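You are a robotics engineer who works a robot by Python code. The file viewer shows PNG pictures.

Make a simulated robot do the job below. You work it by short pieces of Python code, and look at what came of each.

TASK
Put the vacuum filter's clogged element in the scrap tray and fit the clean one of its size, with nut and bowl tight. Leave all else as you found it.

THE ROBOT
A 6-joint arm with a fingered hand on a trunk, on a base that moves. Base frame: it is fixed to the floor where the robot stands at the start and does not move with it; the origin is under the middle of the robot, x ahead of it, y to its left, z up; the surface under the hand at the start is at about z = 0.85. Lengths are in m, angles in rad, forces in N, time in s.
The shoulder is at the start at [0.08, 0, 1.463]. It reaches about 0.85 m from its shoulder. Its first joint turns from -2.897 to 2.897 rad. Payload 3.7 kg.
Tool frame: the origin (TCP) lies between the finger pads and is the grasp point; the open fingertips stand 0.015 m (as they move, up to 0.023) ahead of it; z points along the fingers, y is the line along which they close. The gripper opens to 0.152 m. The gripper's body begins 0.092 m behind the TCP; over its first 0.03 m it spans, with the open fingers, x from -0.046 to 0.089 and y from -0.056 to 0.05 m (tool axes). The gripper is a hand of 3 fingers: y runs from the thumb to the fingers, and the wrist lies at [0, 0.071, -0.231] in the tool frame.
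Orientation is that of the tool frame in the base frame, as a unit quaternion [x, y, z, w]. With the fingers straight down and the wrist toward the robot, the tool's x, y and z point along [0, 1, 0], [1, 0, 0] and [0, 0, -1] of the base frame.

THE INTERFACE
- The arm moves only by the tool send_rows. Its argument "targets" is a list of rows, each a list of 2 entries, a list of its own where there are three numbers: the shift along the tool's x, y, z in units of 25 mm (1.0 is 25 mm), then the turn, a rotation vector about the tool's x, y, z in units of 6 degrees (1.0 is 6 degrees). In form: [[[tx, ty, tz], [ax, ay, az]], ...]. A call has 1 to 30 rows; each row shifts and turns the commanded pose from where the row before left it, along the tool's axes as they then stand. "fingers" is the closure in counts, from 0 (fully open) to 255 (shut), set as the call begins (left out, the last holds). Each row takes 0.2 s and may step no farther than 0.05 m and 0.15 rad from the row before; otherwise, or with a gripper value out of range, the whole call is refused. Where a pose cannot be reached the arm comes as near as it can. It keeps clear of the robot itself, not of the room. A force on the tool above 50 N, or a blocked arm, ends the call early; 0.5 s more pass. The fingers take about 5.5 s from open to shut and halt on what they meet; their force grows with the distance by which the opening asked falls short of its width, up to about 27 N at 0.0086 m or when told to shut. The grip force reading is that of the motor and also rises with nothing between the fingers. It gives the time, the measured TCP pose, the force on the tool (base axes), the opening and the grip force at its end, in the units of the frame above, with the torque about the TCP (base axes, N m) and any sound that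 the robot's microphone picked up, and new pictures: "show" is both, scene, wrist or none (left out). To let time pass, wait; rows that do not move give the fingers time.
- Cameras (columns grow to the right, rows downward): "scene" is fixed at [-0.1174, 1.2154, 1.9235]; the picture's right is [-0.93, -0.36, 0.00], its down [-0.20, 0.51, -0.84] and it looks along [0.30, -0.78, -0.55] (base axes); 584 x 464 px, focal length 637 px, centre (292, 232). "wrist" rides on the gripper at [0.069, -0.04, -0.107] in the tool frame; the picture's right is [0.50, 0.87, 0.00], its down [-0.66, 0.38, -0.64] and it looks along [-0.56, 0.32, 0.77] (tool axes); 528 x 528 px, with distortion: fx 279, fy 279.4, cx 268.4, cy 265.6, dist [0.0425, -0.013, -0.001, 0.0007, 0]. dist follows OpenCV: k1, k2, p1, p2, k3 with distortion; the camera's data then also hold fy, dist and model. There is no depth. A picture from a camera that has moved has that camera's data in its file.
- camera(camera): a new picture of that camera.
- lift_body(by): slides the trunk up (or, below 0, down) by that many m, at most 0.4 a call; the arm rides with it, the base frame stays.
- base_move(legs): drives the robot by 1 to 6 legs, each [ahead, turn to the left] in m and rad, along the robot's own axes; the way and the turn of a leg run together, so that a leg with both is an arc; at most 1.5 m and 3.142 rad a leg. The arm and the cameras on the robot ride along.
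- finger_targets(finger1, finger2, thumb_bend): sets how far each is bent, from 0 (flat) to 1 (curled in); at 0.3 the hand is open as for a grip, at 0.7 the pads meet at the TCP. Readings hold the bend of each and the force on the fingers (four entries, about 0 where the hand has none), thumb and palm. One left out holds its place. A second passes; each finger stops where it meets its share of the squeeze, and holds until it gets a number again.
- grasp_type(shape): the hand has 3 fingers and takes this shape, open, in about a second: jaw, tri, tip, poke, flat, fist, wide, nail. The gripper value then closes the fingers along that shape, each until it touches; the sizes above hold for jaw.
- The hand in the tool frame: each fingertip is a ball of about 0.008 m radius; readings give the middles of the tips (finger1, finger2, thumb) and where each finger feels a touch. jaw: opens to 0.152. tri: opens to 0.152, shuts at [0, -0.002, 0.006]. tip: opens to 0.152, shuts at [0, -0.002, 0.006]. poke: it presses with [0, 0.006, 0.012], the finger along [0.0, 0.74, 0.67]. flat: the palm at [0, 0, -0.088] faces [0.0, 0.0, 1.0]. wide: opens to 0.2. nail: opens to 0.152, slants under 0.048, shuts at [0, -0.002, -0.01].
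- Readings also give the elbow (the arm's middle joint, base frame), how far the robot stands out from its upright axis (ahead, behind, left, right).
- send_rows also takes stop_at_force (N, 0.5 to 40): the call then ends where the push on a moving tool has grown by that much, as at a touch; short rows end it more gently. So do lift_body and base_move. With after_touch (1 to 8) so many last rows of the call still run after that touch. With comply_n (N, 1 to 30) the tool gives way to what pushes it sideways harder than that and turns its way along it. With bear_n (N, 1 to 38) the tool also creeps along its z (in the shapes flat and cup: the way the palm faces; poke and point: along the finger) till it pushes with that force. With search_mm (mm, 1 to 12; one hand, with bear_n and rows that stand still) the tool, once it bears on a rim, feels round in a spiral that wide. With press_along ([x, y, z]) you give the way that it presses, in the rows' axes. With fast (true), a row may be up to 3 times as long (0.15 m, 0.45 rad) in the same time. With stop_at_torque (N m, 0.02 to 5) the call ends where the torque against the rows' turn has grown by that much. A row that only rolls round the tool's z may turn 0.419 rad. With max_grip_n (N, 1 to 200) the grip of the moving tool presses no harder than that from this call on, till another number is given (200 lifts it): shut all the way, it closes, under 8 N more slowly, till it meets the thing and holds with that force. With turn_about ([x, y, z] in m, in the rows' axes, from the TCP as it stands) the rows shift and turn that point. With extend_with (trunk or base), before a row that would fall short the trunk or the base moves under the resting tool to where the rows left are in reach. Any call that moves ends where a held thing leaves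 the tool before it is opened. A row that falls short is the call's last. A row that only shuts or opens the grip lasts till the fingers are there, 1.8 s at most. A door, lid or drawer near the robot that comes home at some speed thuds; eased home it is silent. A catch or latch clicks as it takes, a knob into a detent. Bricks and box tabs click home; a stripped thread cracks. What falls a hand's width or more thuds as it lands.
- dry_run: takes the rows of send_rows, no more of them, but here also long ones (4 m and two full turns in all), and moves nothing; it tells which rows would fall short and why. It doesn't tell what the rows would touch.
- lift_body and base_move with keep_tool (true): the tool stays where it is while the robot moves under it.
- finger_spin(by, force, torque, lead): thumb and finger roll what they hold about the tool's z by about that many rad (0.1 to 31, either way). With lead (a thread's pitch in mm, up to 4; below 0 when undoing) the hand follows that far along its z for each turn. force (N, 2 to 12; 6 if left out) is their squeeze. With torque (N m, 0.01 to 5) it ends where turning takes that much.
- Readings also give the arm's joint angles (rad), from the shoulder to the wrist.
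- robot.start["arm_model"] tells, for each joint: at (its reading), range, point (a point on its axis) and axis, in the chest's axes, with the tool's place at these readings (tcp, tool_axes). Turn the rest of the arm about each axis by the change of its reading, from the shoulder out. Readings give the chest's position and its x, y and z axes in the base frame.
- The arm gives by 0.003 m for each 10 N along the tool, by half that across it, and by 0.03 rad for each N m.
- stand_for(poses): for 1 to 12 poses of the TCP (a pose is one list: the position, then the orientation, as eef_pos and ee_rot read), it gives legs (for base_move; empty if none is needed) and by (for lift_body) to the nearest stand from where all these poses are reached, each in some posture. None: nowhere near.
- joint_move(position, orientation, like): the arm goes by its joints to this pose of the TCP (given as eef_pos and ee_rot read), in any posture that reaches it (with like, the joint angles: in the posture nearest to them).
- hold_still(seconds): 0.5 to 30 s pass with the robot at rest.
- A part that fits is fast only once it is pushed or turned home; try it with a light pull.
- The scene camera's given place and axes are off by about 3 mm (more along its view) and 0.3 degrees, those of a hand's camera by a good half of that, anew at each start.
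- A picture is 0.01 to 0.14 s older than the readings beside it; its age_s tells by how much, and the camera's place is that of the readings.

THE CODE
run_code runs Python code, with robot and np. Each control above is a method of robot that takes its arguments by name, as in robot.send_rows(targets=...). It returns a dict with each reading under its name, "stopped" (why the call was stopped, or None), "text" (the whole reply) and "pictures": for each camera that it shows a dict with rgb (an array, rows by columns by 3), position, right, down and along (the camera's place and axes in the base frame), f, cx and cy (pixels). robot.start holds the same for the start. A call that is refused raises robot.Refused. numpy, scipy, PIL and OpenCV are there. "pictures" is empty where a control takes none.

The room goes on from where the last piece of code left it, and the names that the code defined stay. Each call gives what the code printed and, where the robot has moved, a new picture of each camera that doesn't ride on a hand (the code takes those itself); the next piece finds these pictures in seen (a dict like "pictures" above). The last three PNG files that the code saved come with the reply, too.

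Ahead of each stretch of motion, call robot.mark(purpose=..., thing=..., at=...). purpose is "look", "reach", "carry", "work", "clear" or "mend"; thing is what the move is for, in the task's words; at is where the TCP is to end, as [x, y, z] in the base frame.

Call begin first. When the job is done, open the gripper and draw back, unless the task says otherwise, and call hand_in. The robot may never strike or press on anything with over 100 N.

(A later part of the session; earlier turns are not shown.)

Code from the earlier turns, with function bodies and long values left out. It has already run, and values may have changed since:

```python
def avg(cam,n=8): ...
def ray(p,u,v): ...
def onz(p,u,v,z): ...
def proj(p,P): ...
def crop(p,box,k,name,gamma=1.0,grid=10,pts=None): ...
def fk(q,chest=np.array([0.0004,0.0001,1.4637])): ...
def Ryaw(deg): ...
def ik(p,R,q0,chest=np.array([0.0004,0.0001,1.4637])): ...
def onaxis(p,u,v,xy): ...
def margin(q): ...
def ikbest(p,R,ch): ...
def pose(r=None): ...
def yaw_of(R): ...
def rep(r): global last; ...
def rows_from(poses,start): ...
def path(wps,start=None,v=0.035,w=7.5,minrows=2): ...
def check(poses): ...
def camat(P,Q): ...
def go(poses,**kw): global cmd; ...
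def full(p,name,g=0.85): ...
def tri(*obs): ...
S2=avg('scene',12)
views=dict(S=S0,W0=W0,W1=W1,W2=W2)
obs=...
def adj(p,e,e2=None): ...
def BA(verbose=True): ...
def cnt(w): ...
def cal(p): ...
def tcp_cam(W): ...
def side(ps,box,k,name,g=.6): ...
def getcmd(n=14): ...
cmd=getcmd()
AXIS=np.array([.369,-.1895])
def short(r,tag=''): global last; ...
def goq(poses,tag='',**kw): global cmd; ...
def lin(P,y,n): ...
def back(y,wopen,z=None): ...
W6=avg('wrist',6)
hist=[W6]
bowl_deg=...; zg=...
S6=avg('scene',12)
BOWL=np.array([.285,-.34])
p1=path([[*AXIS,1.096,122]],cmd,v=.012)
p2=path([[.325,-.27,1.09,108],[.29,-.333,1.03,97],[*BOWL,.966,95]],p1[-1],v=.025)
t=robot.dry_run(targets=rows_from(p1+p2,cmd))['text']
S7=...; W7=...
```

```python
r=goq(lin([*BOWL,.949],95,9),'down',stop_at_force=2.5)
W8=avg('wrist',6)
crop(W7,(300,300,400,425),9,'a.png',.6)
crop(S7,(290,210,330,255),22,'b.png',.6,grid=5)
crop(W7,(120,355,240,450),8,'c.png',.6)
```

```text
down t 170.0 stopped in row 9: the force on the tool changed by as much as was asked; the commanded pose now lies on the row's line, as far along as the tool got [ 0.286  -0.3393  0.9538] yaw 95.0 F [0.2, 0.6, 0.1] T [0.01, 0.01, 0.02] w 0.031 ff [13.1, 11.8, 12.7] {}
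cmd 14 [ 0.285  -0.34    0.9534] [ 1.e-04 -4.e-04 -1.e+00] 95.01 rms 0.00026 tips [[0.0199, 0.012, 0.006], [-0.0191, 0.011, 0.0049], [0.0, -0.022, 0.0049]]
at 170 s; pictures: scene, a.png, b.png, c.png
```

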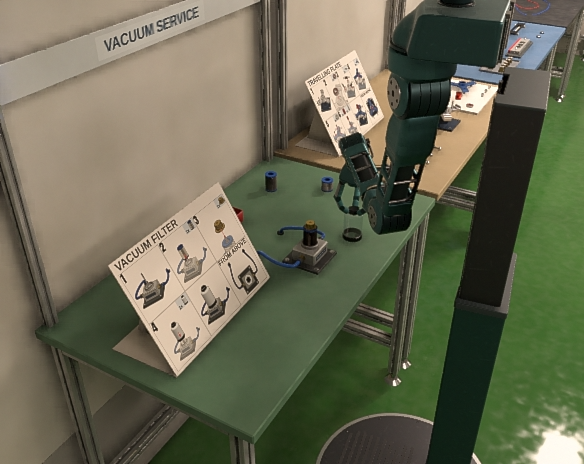

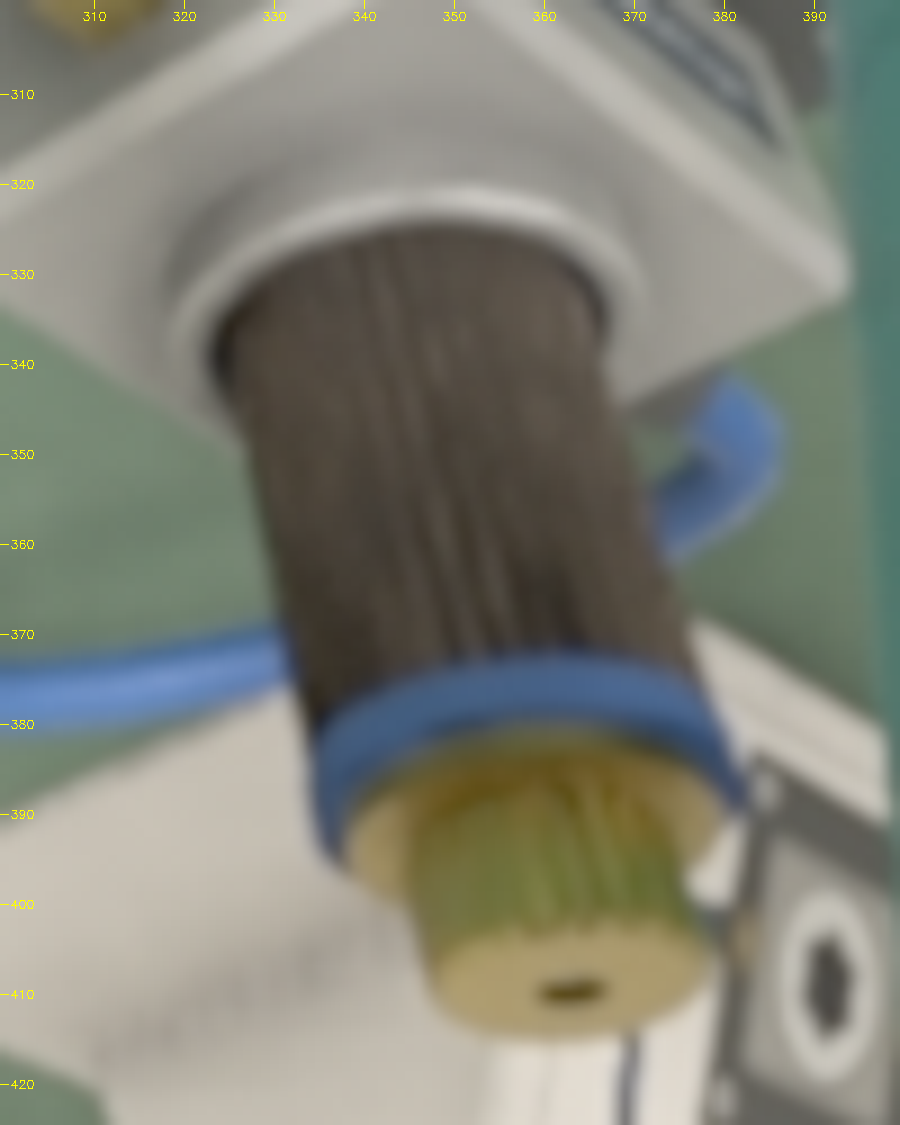

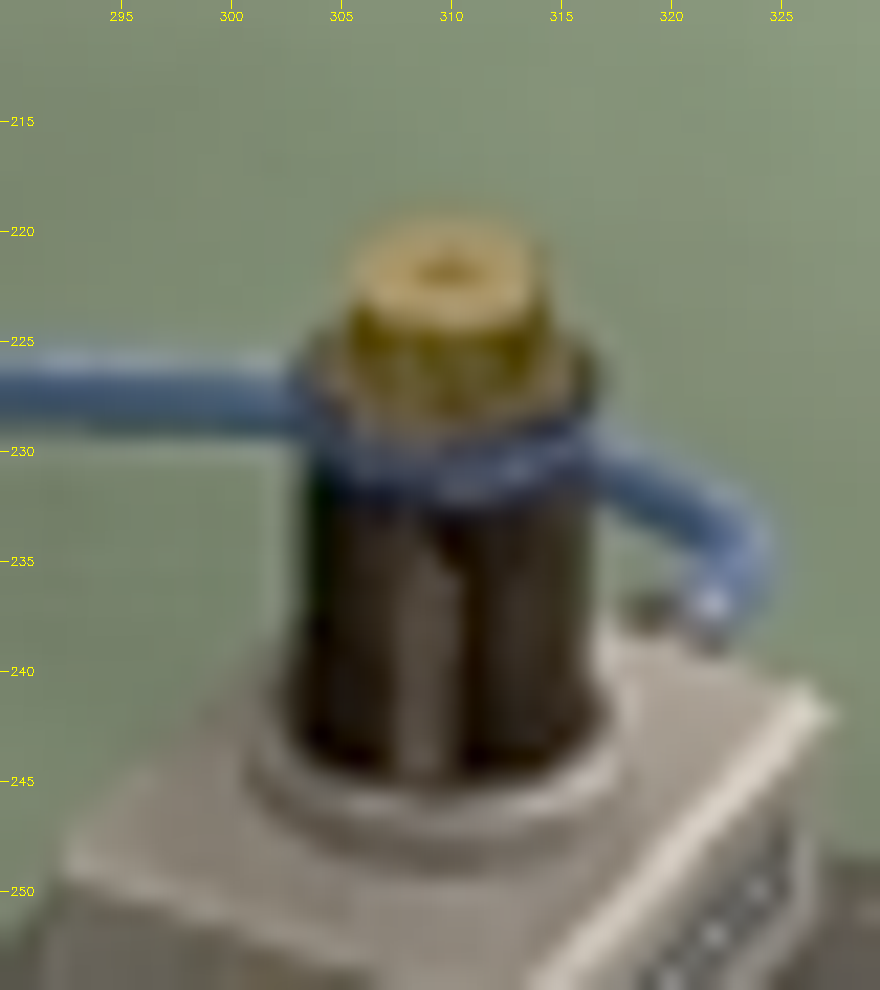

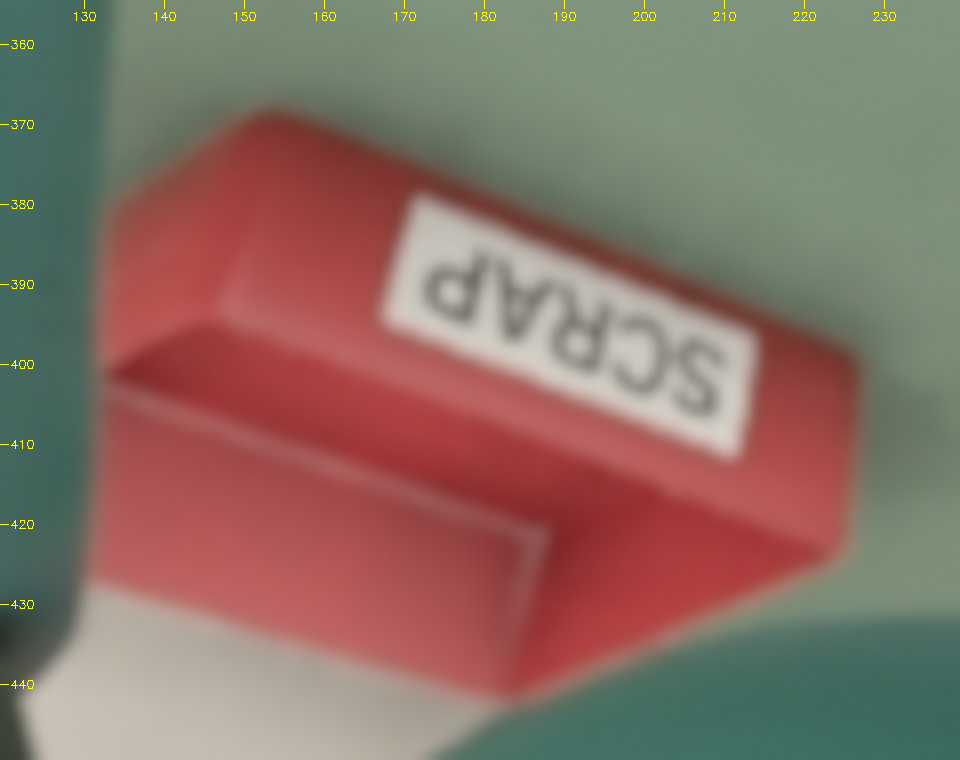

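```python
views['W7']=W7
obs['nut']=[('W7',363,409.6),('S',310,221.9)]
obs['trayA'].append(('W7',148,393));obs['trayB'].append(('W7',225,423));obs['lab'].append(('W7',211.7,412.3))
C,X,xx=BA()
ax=X['nut'][:2];c7=C['W7']
u=(c7['position'][:2]-ax);u/=np.linalg.norm(u)
def rad(p,u_,v_):
    o,d=ray(p,u_,v_);n=np.array([-d[1],d[0]])/np.hypot(*d[:2]);return (ax-o[:2])@n
print('nut d',rad(c7,347,408)-rad(c7,378.7,406),'flange',rad(c7,337.7,394)-rad(c7,381,390),'cap',rad(c7,334,388)-rad(c7,382,386),'body',rad(c7,329.5,362)-rad(c7,373,360),'boss',rad(c7,317.5,337)-rad(c7,371.3,332))
for n,uv,rr in (('nuttopfront',(362,402),.012),('flange top front',(358.5,382),.016),('flange bot front',(358.3,380),.016),('cap top',(357.5,378),.0185),('cap bot',(356,372.3),.0185),('boss top',(346,322.5),.022),('boss bot',(344,314),.023)):
    print(n,onaxis(c7,*uv,ax+u*rr).round(4))
for uv in ((148,393),(225,423),(184,442.5)): print(onz(c7,*uv,.889))
for uv in ((310,380),(394.5,389),(367.5,418.3),(293,412)): print(onz(C['W1'],*uv,.889))
```

```text
cost 6.850075080238338 [[-0.0012 -0.0009  0.0014 -0.002  -0.002   0.0013]
 [-0.0009  0.001   0.0011 -0.0009 -0.0002  0.0006]
 [ 0.      0.0002 -0.0001 -0.0016  0.0003  0.0003]
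 [-0.      0.0003  0.0002 -0.0012  0.0003  0.0007]
 [-0.0001 -0.0001 -0.      0.0002 -0.0001 -0.0004]
 [-0.0001 -0.0002 -0.      0.0017 -0.0007 -0.    ]]
tall [ 0.6284 -0.5263  0.91  ] [0.0027 0.0029 0.0026]
short [ 0.4504 -0.5935  0.8867] [0.003  0.0046 0.0036]
screwA [ 0.3157 -0.2325  0.8621] [0.0011 0.0011 0.0018]
screwB [ 0.409  -0.2474  0.862 ] [0.0016 0.0012 0.0027]
screwC [ 0.331  -0.1363  0.8621] [0.0012 0.0013 0.0018]
gromA [ 0.4967 -0.2835  0.8537] [0.0016 0.0013 0.002 ]
gromB [ 0.5183 -0.145   0.8536] [0.0034 0.0024 0.0039]
blkA [ 0.3299 -0.2259  0.8956] [0.001  0.001  0.0017]
blkB [ 0.396  -0.2367  0.8956] [0.0014 0.0011 0.0024]
blkC [ 0.3419 -0.1487  0.8957] [0.0011 0.0012 0.0017]
knob [ 0.3695 -0.1913  0.9996] [0.001  0.0011 0.0015]
trayA [ 0.6304 -0.3044  0.8896] [0.0021 0.0019 0.0021]
trayB [ 0.6702 -0.1609  0.8852] [0.0061 0.0025 0.004 ]
lab [ 0.6538 -0.1942  0.8816] [0.0055 0.0021 0.0037]
card [ 0.4401 -0.0643  0.856 ] [0.0014 0.0015 0.0018]
nut [ 0.3695 -0.1913  0.9748] [0.0012 0.0015 0.0015]
nut d 0.02456410997402455 flange 0.03516115521933178 cap 0.039015413665510756 body 0.03823437674488697 boss 0.05196059957147
nuttopfront [ 0.3617 -0.2005  0.9741]
flange top front [ 0.3583 -0.2029  0.9603]
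flange bot front [ 0.3581 -0.2028  0.9587]
cap top [ 0.3567 -0.2049  0.9583]
cap bot [ 0.3567 -0.2049  0.9534]
boss top [ 0.3524 -0.2061  0.9059]
boss bot [ 0.3516 -0.2068  0.8965]
[ 0.6309721  -0.30327195  0.889     ]
[ 0.66148442 -0.16553232  0.889     ]
[ 0.77675218 -0.18486054  0.889     ]
[ 0.63127859 -0.30529202  0.889     ]
[ 0.6615265  -0.16435308  0.889     ]
[ 0.77715057 -0.18515987  0.889     ]
[ 0.7486697  -0.32840199  0.889     ]
at 170 s; pictures: none, as the robot has not moved
```

```python
BOWLZ=cmd[0][2]
robot.mark(purpose='clear',thing='bowl',at=[*BOWL,.985])
goq([cmd],'open',fingers=cnt(.044))
robot.mark(purpose='reach',thing='nut',at=[*AXIS,.9768])
ps=path([[*BOWL,.978,94],[.32,-.275,1.004,85],[*AXIS,.997,74],[*AXIS,.9768,70]],cmd,v=.018)
t=robot.dry_run(targets=rows_from(ps,cmd))['text'];print(t,len(ps))
if t.startswith('every'):
    r=go(ps)
    W9=avg('wrist',6); full(W9,'a.png',.7); crop(W9,(190,150,345,305),6,'b.png',.6)
    for y in (56,60,64,137,139): print(y,robot.dry_run(targets=rows_from(path([[*AXIS,.982,y]],cmd),cmd))['text'].split('\n')[0][:150])
```

```text
open t 171.5 None [ 0.2857 -0.3392  0.9538] yaw 95.0 F [0.19, 0.02, 0.97] T [0.02, 0.0, 0.02] w 0.0454 ff [0.0, 0.4, 0.0] {}
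every row is in reach
fingertips at the last pose, as now bent (base frame): [[0.349, -0.165, 0.97], [0.398, -0.185, 0.971], [0.358, -0.219, 0.971]] 15
t 175.0 stop: None p [ 0.3682 -0.1898  0.9765] yaw 69.8 z [ 0.002  0.002 -1.   ] F [-1.0, 0.1, 0.3] T [-0.05, -0.03, 0.0] w 0.0445 gf 0.0
  ff [0.0, 0.1, 0.1, 0.1, 0.0, 0.0] tips [[0.0264, 0.0153, 0.0063], [-0.0273, 0.0146, 0.0071], [-0.0001, -0.031, 0.0061]] q [0.377, 0.143, 0.0, 1.854, -0.737, -1.876, -1.871] chest [-0.0005, 0.0003, 1.4623]
   {"joints allow a turn about the tool's z of": [0.175, -1.222]}
56 every row is in reach
60 every row is in reach
64 every row is in reach
137 every row is in reach
139 every row is in reach
at 175 s; pictures: scene, a.png, b.png
```

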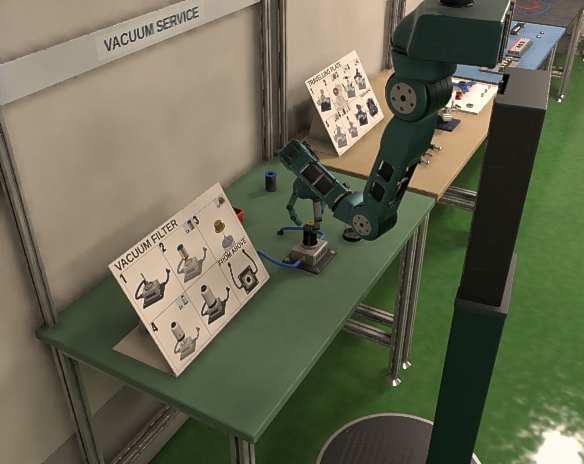

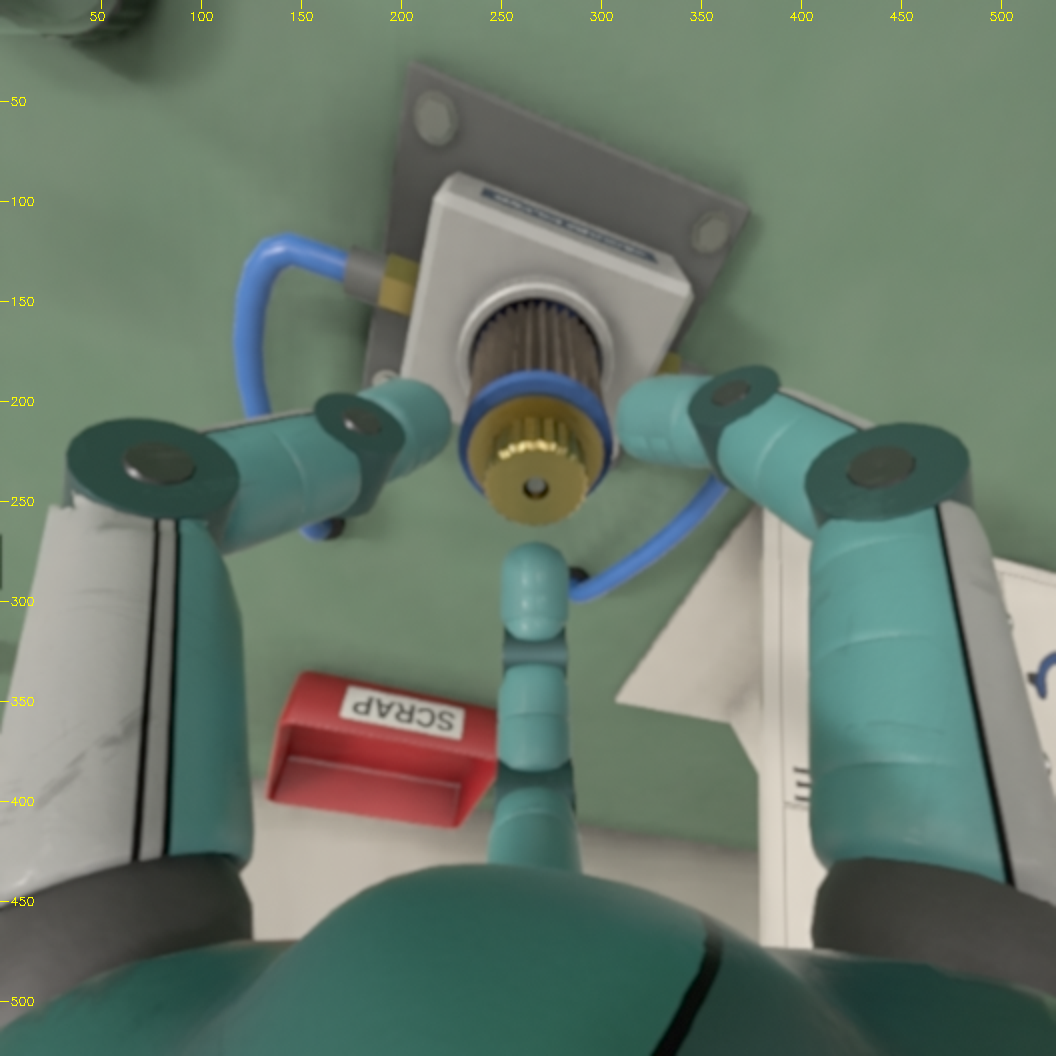

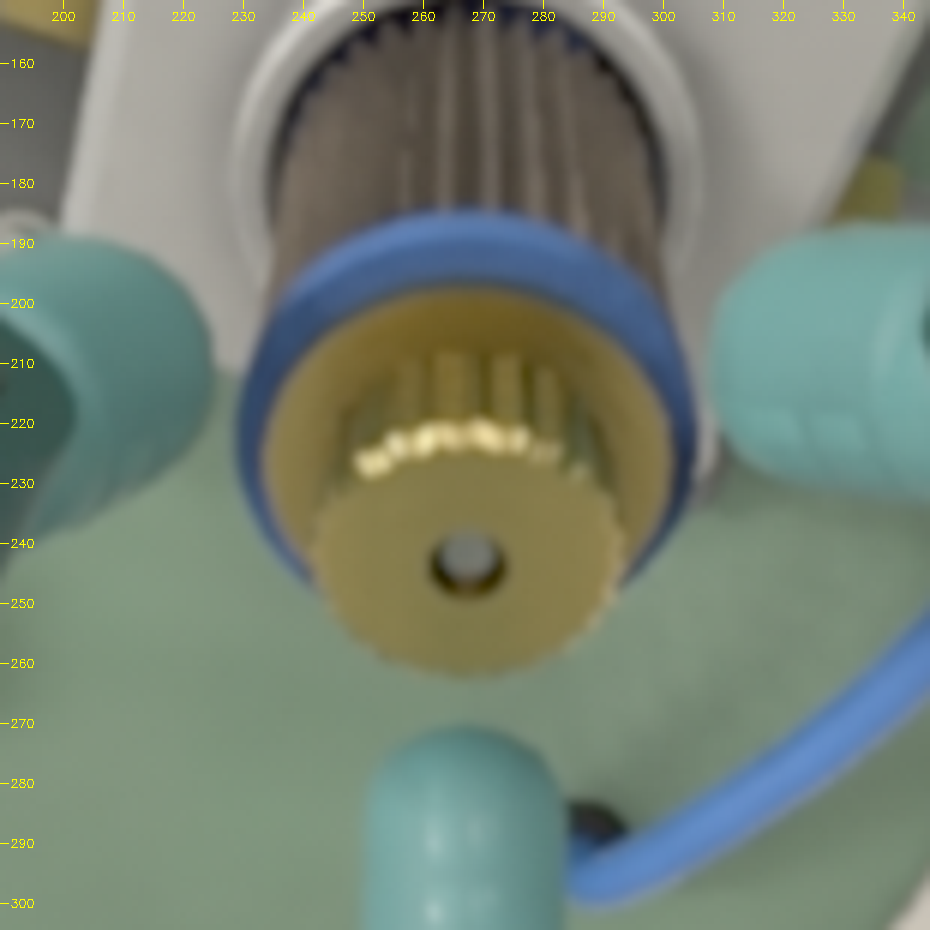

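```python
robot.mark(purpose='work',thing='nut',at=[*AXIS,.982])
zg=.9768
goq([cmd],'shut',fingers=255,max_grip_n=20)
A0=avg('wrist',3)
r=goq(lin([*AXIS,zg],76,2),'turn');print(r['fingertips'],r.get('touch'))
A1=avg('wrist',3)
print([robot.camera(camera='wrist').get('ft_torque') for _ in range(3)])
side([A0,A1],(210,170,325,285),6,'a.png')
```

```text
shut t 176.7 None [ 0.3679 -0.1896  0.9768] yaw 69.9 F [0.03, 0.21, 0.39] T [0.06, 0.02, -0.05] w 0.0205 ff [13.8, 13.1, 14.0] {}
turn t 178.2 None [ 0.3679 -0.1896  0.9769] yaw 75.8 F [-1.4, -1.1, -1.0] T [0.0, -0.01, -0.01] w 0.0206 ff [14.7, 14.2, 15.1] {}
[[0.0151, 0.0098, 0.0056], [-0.0149, 0.0089, 0.0056], [-0.0007, -0.0181, 0.0055]] [[0.0108, 0.0063, 0.0064], [-0.0096, 0.0067, 0.0067], [0.0, -0.0126, 0.0069]]
[None, None, None]
at 178 s; pictures: scene, a.png
```

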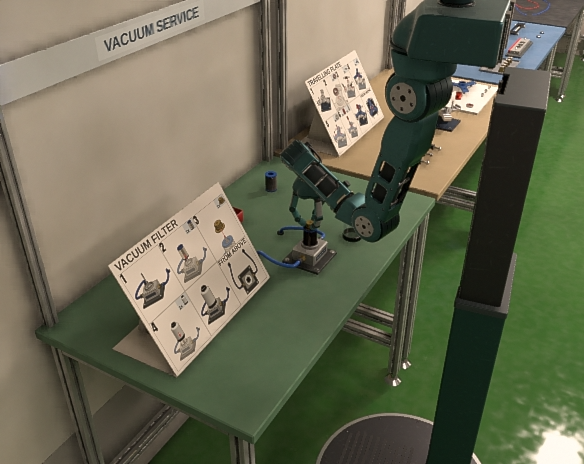

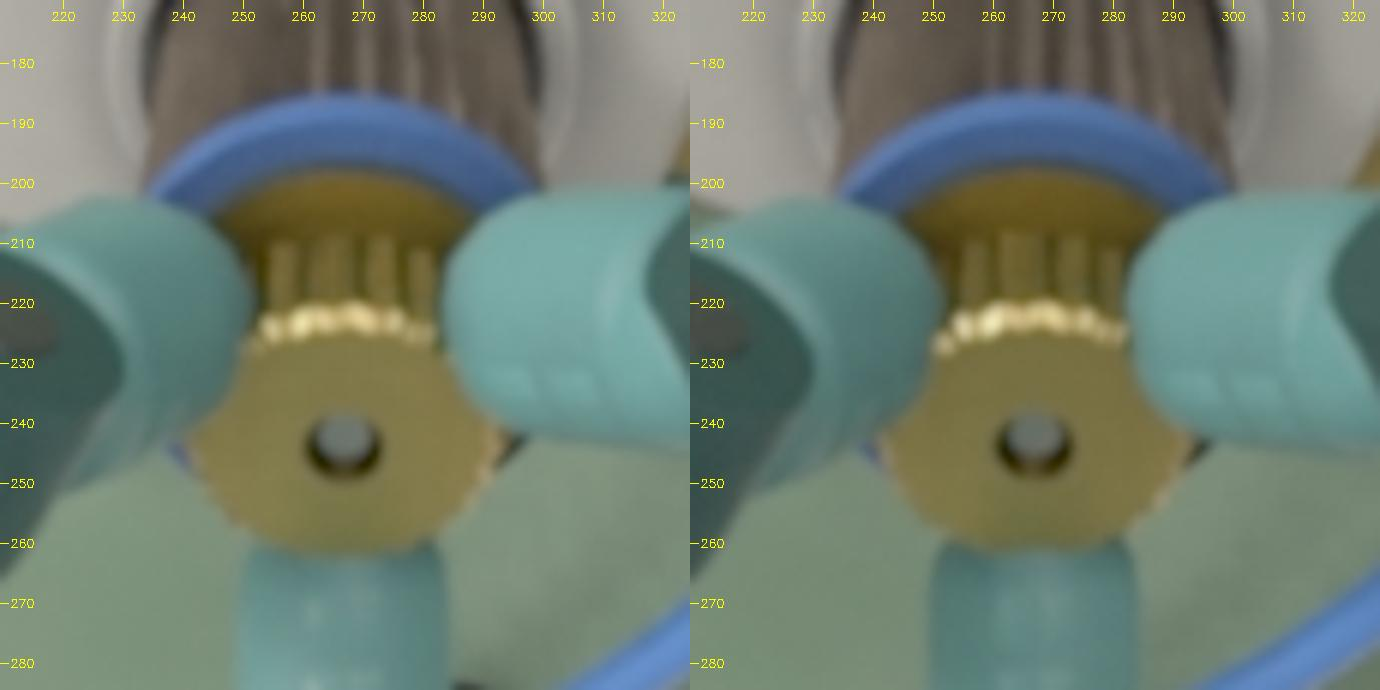

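```python
ps=lin([*AXIS,zg+.002],137,8)
r=goq(ps+ps[-1:]*2,'TURN',max_grip_n=14);nut_deg=67;nh=[avg('wrist',2)]
for i in range(6):
    if r['stopped'] or r['mean force'][2]>-1.3: break
    zg+=.00025
    back(62,.033,zg)
    goq([cmd],'shut',fingers=255)
    ps=lin([*AXIS,zg+.0024],137,9)
    r=goq(ps+ps[-1:]*2,'TURN');nut_deg+=75
    nh.append(avg('wrist',1))
print(nut_deg,zg)
side([nh[0],nh[-1]],(210,170,325,285),6,'a.png')
```

```text
TURN t 180.3 None [ 0.3682 -0.1885  0.9776] yaw 136.9 F [-1.07, 0.93, -5.47] T [-0.02, 0.02, -0.03] w 0.0199 ff [12.5, 12.1, 11.8] {}
open t 182.7 None [ 0.3682 -0.1885  0.9775] yaw 136.9 F [-0.48, 0.46, -0.3] T [-0.04, -0.02, -0.02] w 0.0316 ff [0.0, 0.1, 0.0] {}
back t 184.0 None [ 0.3674 -0.1903  0.9762] yaw 61.9 F [-0.2, -0.1, -0.1] T [0.02, 0.05, 0.02] w 0.0316 ff [0.0, 0.0, 0.1] {}
shut t 185.1 None [ 0.3676 -0.1902  0.9762] yaw 62.1 F [-0.27, -0.23, 0.39] T [0.01, 0.0, 0.02] w 0.0204 ff [9.4, 7.9, 8.6] {}
TURN t 187.8 None [ 0.369  -0.1896  0.9771] yaw 137.0 F [-1.33, 0.48, -6.4] T [-0.01, 0.03, -0.04] w 0.0193 ff [12.7, 10.8, 11.0] {}
open t 189.4 None [ 0.3692 -0.1897  0.9771] yaw 137.1 F [-0.87, 0.22, -0.69] T [-0.02, 0.01, 0.02] w 0.0322 ff [0.0, 0.0, 0.0] {}
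back t 190.8 None [ 0.3692 -0.1899  0.9767] yaw 61.8 F [-0.5, -0.9, 0.9] T [-0.02, 0.0, -0.01] w 0.033 ff [0.0, 0.0, 0.0] {}
shut t 192.1 None [ 0.3691 -0.1912  0.9766] yaw 62.3 F [-0.11, 0.17, 0.27] T [-0.01, 0.0, 0.0] w 0.0207 ff [12.2, 12.3, 12.5] {}
TURN t 194.4 None [ 0.3684 -0.1885  0.9773] yaw 137.1 F [-1.21, 2.29, -5.81] T [0.01, -0.04, -0.05] w 0.0201 ff [11.8, 12.3, 11.3] {}
open t 196.0 None [ 0.3686 -0.1888  0.9774] yaw 137.1 F [-0.35, 0.72, -0.8] T [0.03, -0.03, 0.01] w 0.0325 ff [0.1, 0.0, 0.0] {}
back t 197.4 None [ 0.3687 -0.1896  0.9788] yaw 61.8 F [-0.1, -0.9, 0.2] T [-0.02, -0.01, -0.01] w 0.0325 ff [0.1, 0.0, 0.1] {}
shut t 198.8 None [ 0.3688 -0.1891  0.9784] yaw 62.1 F [0.1, 0.12, 0.17] T [0.0, 0.01, 0.03] w 0.0213 ff [8.8, 8.4, 7.6] {}
TURN t 201.1 None [ 0.3688 -0.1892  0.979 ] yaw 137.0 F [-1.42, 2.49, -3.47] T [0.0, 0.03, -0.04] w 0.021 ff [12.1, 12.0, 10.3] {}
open t 203.0 None [ 0.3689 -0.1893  0.9789] yaw 137.0 F [-0.45, 0.3, -0.55] T [0.01, 0.0, 0.02] w 0.03 ff [0.0, 0.0, 0.0] {}
back t 204.5 None [ 0.3699 -0.1908  0.9783] yaw 61.8 F [-1.2, 0.0, 0.4] T [0.01, 0.0, -0.03] w 0.0314 ff [0.0, 0.1, 0.1] {}
shut t 205.8 None [ 0.3699 -0.1909  0.9779] yaw 61.9 F [0.02, 0.08, 0.19] T [0.02, 0.02, -0.03] w 0.0195 ff [10.7, 8.7, 10.5] {}
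TURN t 208.2 None [ 0.3689 -0.1907  0.9775] yaw 137.0 F [-1.09, 1.74, -6.31] T [-0.03, 0.02, -0.04] w 0.0189 ff [13.1, 11.2, 12.1] {}
open t 209.8 None [ 0.3691 -0.1908  0.9776] yaw 136.9 F [-0.46, 0.62, -0.89] T [0.03, 0.0, -0.02] w 0.0324 ff [0.1, 0.0, 0.0] {}
back t 211.3 None [ 0.3688 -0.1905  0.9789] yaw 61.9 F [0.9, 0.1, -0.8] T [0.0, -0.01, -0.01] w 0.0321 ff [0.1, 0.1, 0.1] {}
shut t 212.6 None [ 0.3689 -0.1902  0.9781] yaw 62.2 F [-0.29, -0.49, 0.13] T [-0.01, 0.02, 0.02] w 0.0202 ff [11.7, 11.8, 13.4] {}
TURN t 214.9 None [ 0.3694 -0.1891  0.9792] yaw 136.9 F [-0.03, 1.22, -6.07] T [-0.01, 0.0, -0.03] w 0.0197 ff [10.8, 11.3, 12.2] {}
open t 216.5 None [ 0.3691 -0.1893  0.9797] yaw 136.9 F [0.37, 0.78, -1.01] T [-0.01, 0.01, 0.01] w 0.0315 ff [0.0, 0.1, 0.0] {}
back t 217.9 None [ 0.3678 -0.1893  0.9796] yaw 61.8 F [0.0, 0.6, 1.1] T [0.04, -0.04, -0.03] w 0.0316 ff [0.1, 0.0, 0.1] {}
shut t 219.3 None [ 0.3676 -0.1896  0.9793] yaw 62.0 F [-0.1, -0.65, 0.0] T [-0.01, 0.0, -0.04] w 0.0206 ff [9.2, 9.0, 11.0] {}
TURN t 221.8 None [ 0.3679 -0.1909  0.9807] yaw 136.8 F [-1.56, 1.86, -3.2] T [0.0, 0.01, -0.03] w 0.0199 ff [11.5, 11.3, 12.7] {}
517 0.9782999999999998
at 222 s; pictures: scene, a.png
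```

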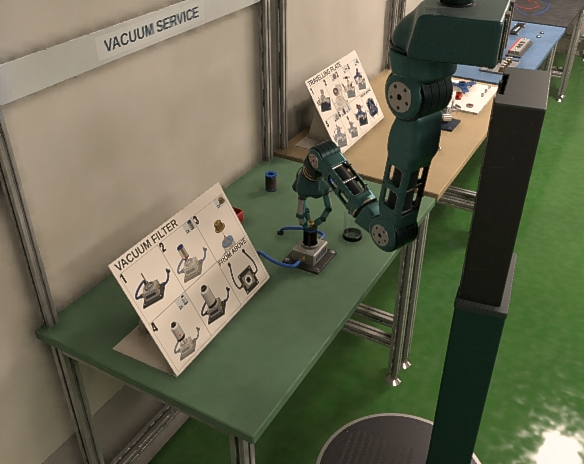

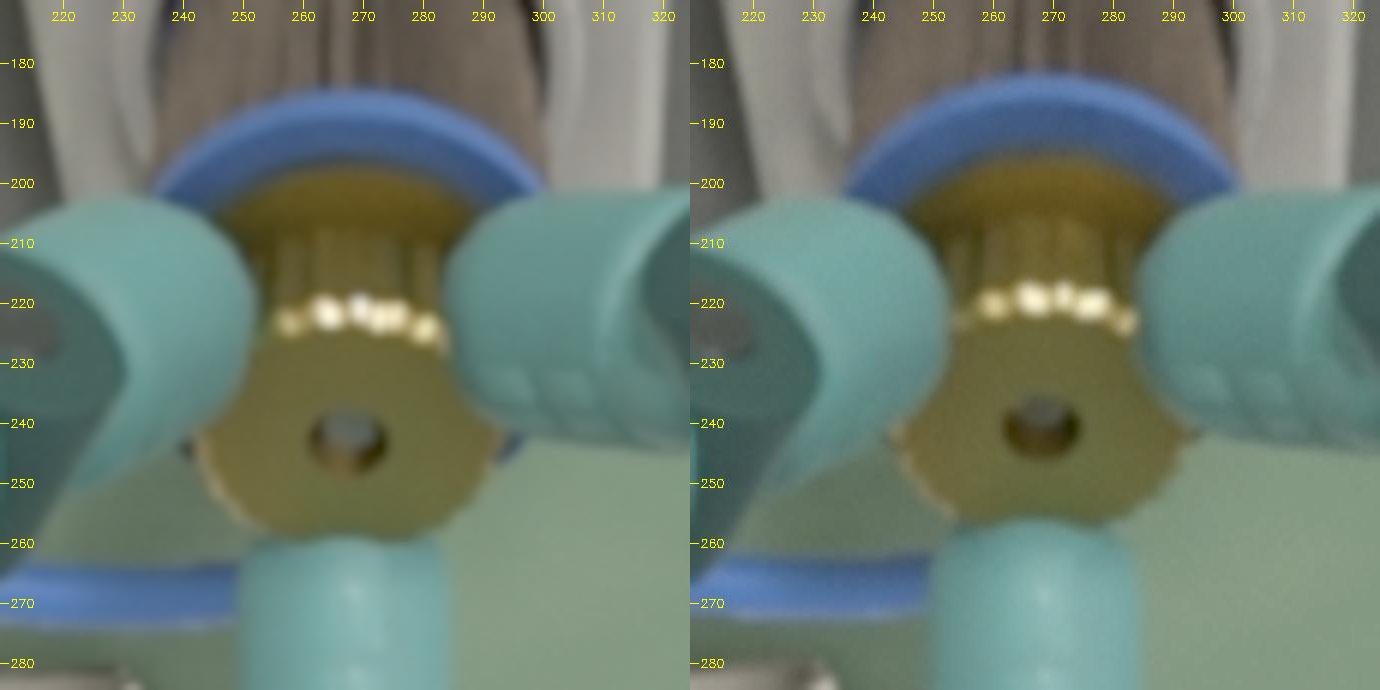

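```python
zg-=.0004
for i in range(10):
    if r['stopped'] or r['mean force'][2]>-1.6: break
    zg+=.0002
    back(62,.033,zg)
    goq([cmd],'shut',fingers=255)
    ps=lin([*AXIS,zg+.0022],137,9)
    r=goq(ps+ps[-1:]*2,'TURN');nut_deg+=75
    nh.append(avg('wrist',1))
print(nut_deg,zg)
side([nh[0],nh[-1]],(210,170,325,285),6,'a.png')
```

```text
open t 223.1 None [ 0.37   -0.1901  0.9833] yaw 136.8 F [-0.42, 0.63, -2.35] T [0.03, 0.02, -0.01] w 0.0323 ff [0.0, 0.1, 0.0] {}
back t 224.5 None [ 0.3689 -0.1902  0.9794] yaw 61.6 F [-0.6, 0.3, 0.4] T [-0.02, -0.04, 0.03] w 0.0333 ff [0.1, 0.0, 0.0] {}
shut t 225.6 None [ 0.3687 -0.19    0.9789] yaw 62.0 F [-0.19, -0.23, 0.13] T [-0.01, 0.0, 0.02] w 0.0198 ff [11.5, 10.9, 11.6] {}
TURN t 227.9 None [ 0.369  -0.1894  0.9787] yaw 136.7 F [-0.6, 0.89, -2.06] T [0.0, -0.04, -0.02] w 0.0201 ff [12.2, 12.0, 11.8] {}
open t 229.2 None [ 0.3679 -0.1899  0.982 ] yaw 136.7 F [-0.25, 0.44, -2.05] T [-0.03, 0.0, -0.02] w 0.0328 ff [0.1, 0.0, 0.0] {}
back t 230.7 None [ 0.3676 -0.1902  0.9807] yaw 61.5 F [0.4, 0.8, 1.1] T [0.0, 0.01, 0.0] w 0.0335 ff [0.0, 0.0, 0.0] {}
shut t 232.1 None [ 0.3688 -0.1909  0.9805] yaw 61.8 F [-0.02, 0.14, 0.25] T [-0.02, -0.02, -0.01] w 0.021 ff [12.3, 11.3, 12.4] {}
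TURN t 234.4 None [ 0.3689 -0.189   0.9816] yaw 136.9 F [-1.09, -1.33, -1.56] T [0.0, 0.02, -0.01] w 0.0205 ff [12.2, 11.2, 11.9] {}
667 0.9782999999999998
at 234 s; pictures: scene, a.png
```

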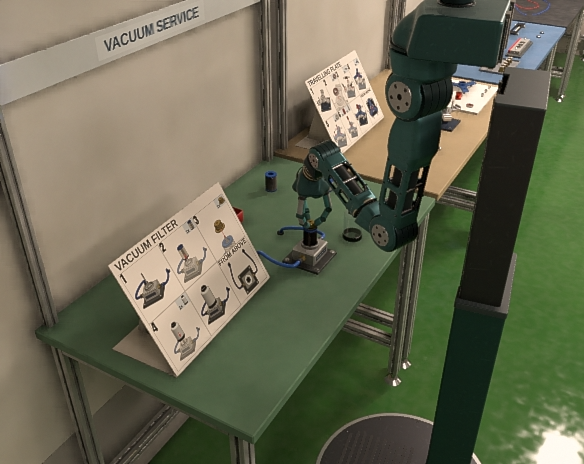

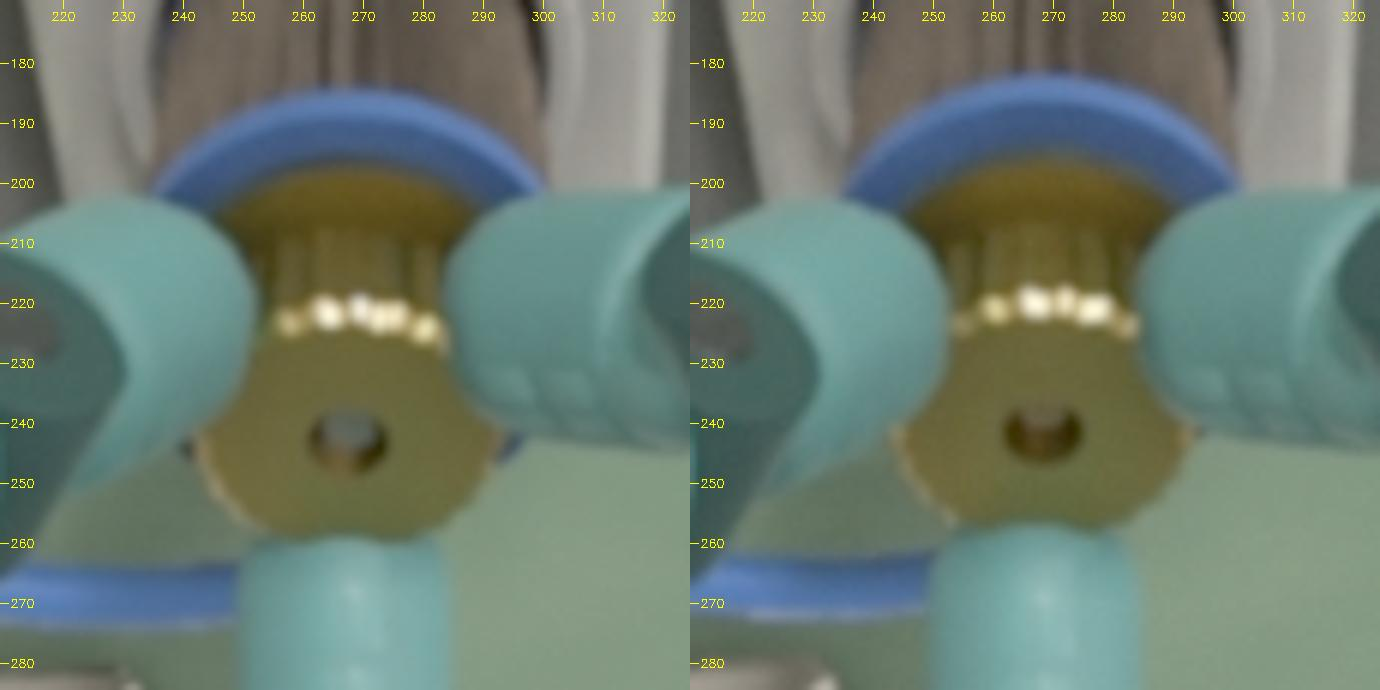

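```python
ps=lin([*AXIS,zg+.004],137,1)
r=goq(ps+ps[-1:]*2,'pull')
nh.append(avg('wrist',2))
side([nh[-2],nh[-1]],(210,170,325,285),6,'a.png')
```

```text
pull t 235.1 None [ 0.369 -0.189  0.982] yaw 136.8 F [-2.53, -0.61, -5.27] T [-0.02, 0.0, -0.03] w 0.0205 ff [11.9, 10.4, 11.4] {}
at 235 s; pictures: scene, a.png
```

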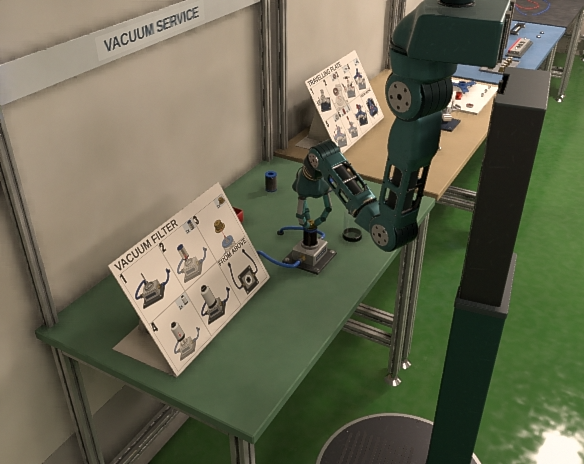

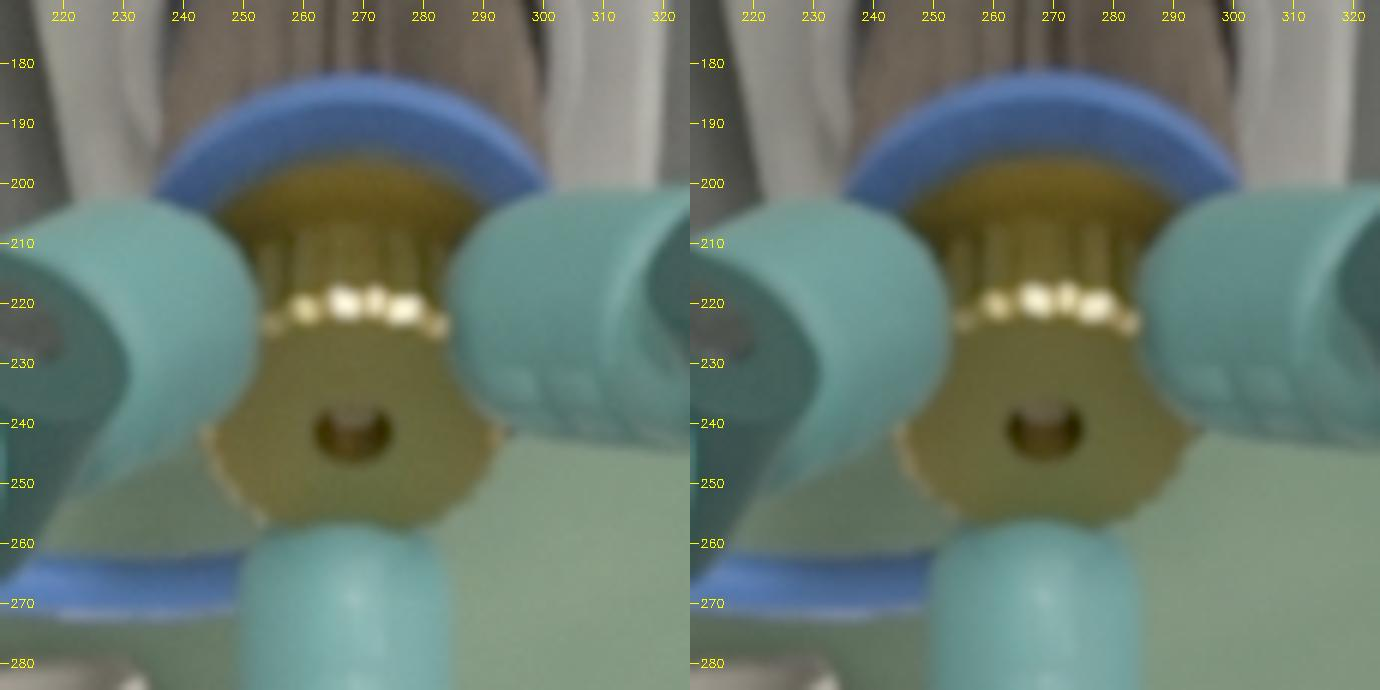

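```python
zg-=.0003
for i in range(10):
    if r['stopped'] or r['mean force'][2]>-1.6: break
    zg+=.0002
    back(62,.033,zg)
    goq([cmd],'shut',fingers=255)
    ps=lin([*AXIS,zg+.0031],137,9)
    r=goq(ps+ps[-1:]*2,'TURN');nut_deg+=75
    nh.append(avg('wrist',1))
print(nut_deg,zg)
side([nh[-2],nh[-1]],(210,170,325,285),6,'a.png')
```

```text
open t 236.7 None [ 0.3693 -0.1891  0.9821] yaw 136.8 F [-0.84, 0.05, -1.05] T [-0.03, -0.01, 0.0] w 0.0323 ff [0.0, 0.0, 0.0] {}
back t 238.2 None [ 0.3695 -0.1909  0.9796] yaw 61.8 F [0.1, -0.1, -0.1] T [0.01, -0.02, -0.03] w 0.0324 ff [0.0, 0.0, 0.1] {}
shut t 239.7 None [ 0.3693 -0.1905  0.9794] yaw 61.9 F [-0.54, -0.08, 0.22] T [-0.01, 0.0, 0.04] w 0.0197 ff [10.1, 8.6, 10.3] {}
TURN t 242.1 None [ 0.3687 -0.1904  0.9803] yaw 136.5 F [-0.51, 0.38, -2.7] T [-0.04, 0.0, -0.06] w 0.0191 ff [12.5, 11.1, 12.4] {}
open t 243.4 None [ 0.3697 -0.1889  0.9821] yaw 136.5 F [-0.16, 0.28, -1.91] T [-0.02, -0.01, 0.03] w 0.0319 ff [0.1, 0.0, 0.0] {}
back t 244.9 None [ 0.3681 -0.1897  0.9798] yaw 61.6 F [0.3, -0.1, 0.3] T [0.0, 0.0, -0.01] w 0.0327 ff [0.1, 0.0, 0.0] {}
shut t 245.9 None [ 0.3687 -0.19    0.9791] yaw 61.9 F [0.16, -0.01, -0.05] T [-0.01, 0.0, -0.03] w 0.0209 ff [10.4, 10.1, 10.4] {}
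TURN t 248.3 None [ 0.3689 -0.1902  0.9791] yaw 136.8 F [-1.92, 0.49, -3.55] T [0.04, -0.04, -0.04] w 0.0217 ff [12.4, 12.7, 11.0] {}
open t 249.5 None [ 0.3699 -0.19    0.9819] yaw 136.7 F [-0.87, 0.41, -2.12] T [-0.02, 0.01, 0.0] w 0.0317 ff [0.0, 0.1, 0.0] {}
back t 250.9 None [ 0.3688 -0.1894  0.9788] yaw 61.5 F [-0.3, -1.1, -0.2] T [-0.01, 0.0, 0.01] w 0.0326 ff [0.1, 0.0, 0.1] {}
shut t 252.4 None [ 0.3688 -0.1894  0.9787] yaw 61.9 F [-0.18, -0.16, 0.16] T [0.04, 0.06, 0.01] w 0.0209 ff [8.3, 7.9, 9.3] {}
TURN t 254.8 None [ 0.3685 -0.1897  0.979 ] yaw 137.0 F [-3.11, -0.21, -6.2] T [0.02, 0.01, -0.02] w 0.0198 ff [12.2, 11.3, 11.5] {}
open t 256.4 None [ 0.3687 -0.1898  0.9791] yaw 137.0 F [-0.7, 0.3, -1.11] T [0.01, 0.01, 0.0] w 0.032 ff [0.0, 0.1, 0.0] {}
back t 257.8 None [ 0.3689 -0.1894  0.9791] yaw 61.5 F [0.4, -0.5, -0.3] T [0.01, 0.01, 0.0] w 0.032 ff [0.0, 0.1, 0.1] {}
shut t 259.0 None [ 0.3695 -0.1895  0.9793] yaw 61.6 F [-0.35, 0.05, 0.17] T [0.0, 0.04, -0.03] w 0.0216 ff [9.4, 7.1, 8.7] {}
TURN t 261.3 None [ 0.3689 -0.1892  0.9806] yaw 136.8 F [-0.92, 2.78, -1.35] T [0.03, 0.03, -0.01] w 0.0196 ff [13.0, 11.5, 11.5] {}
967 0.9787999999999998
at 261 s; pictures: scene, a.png
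```

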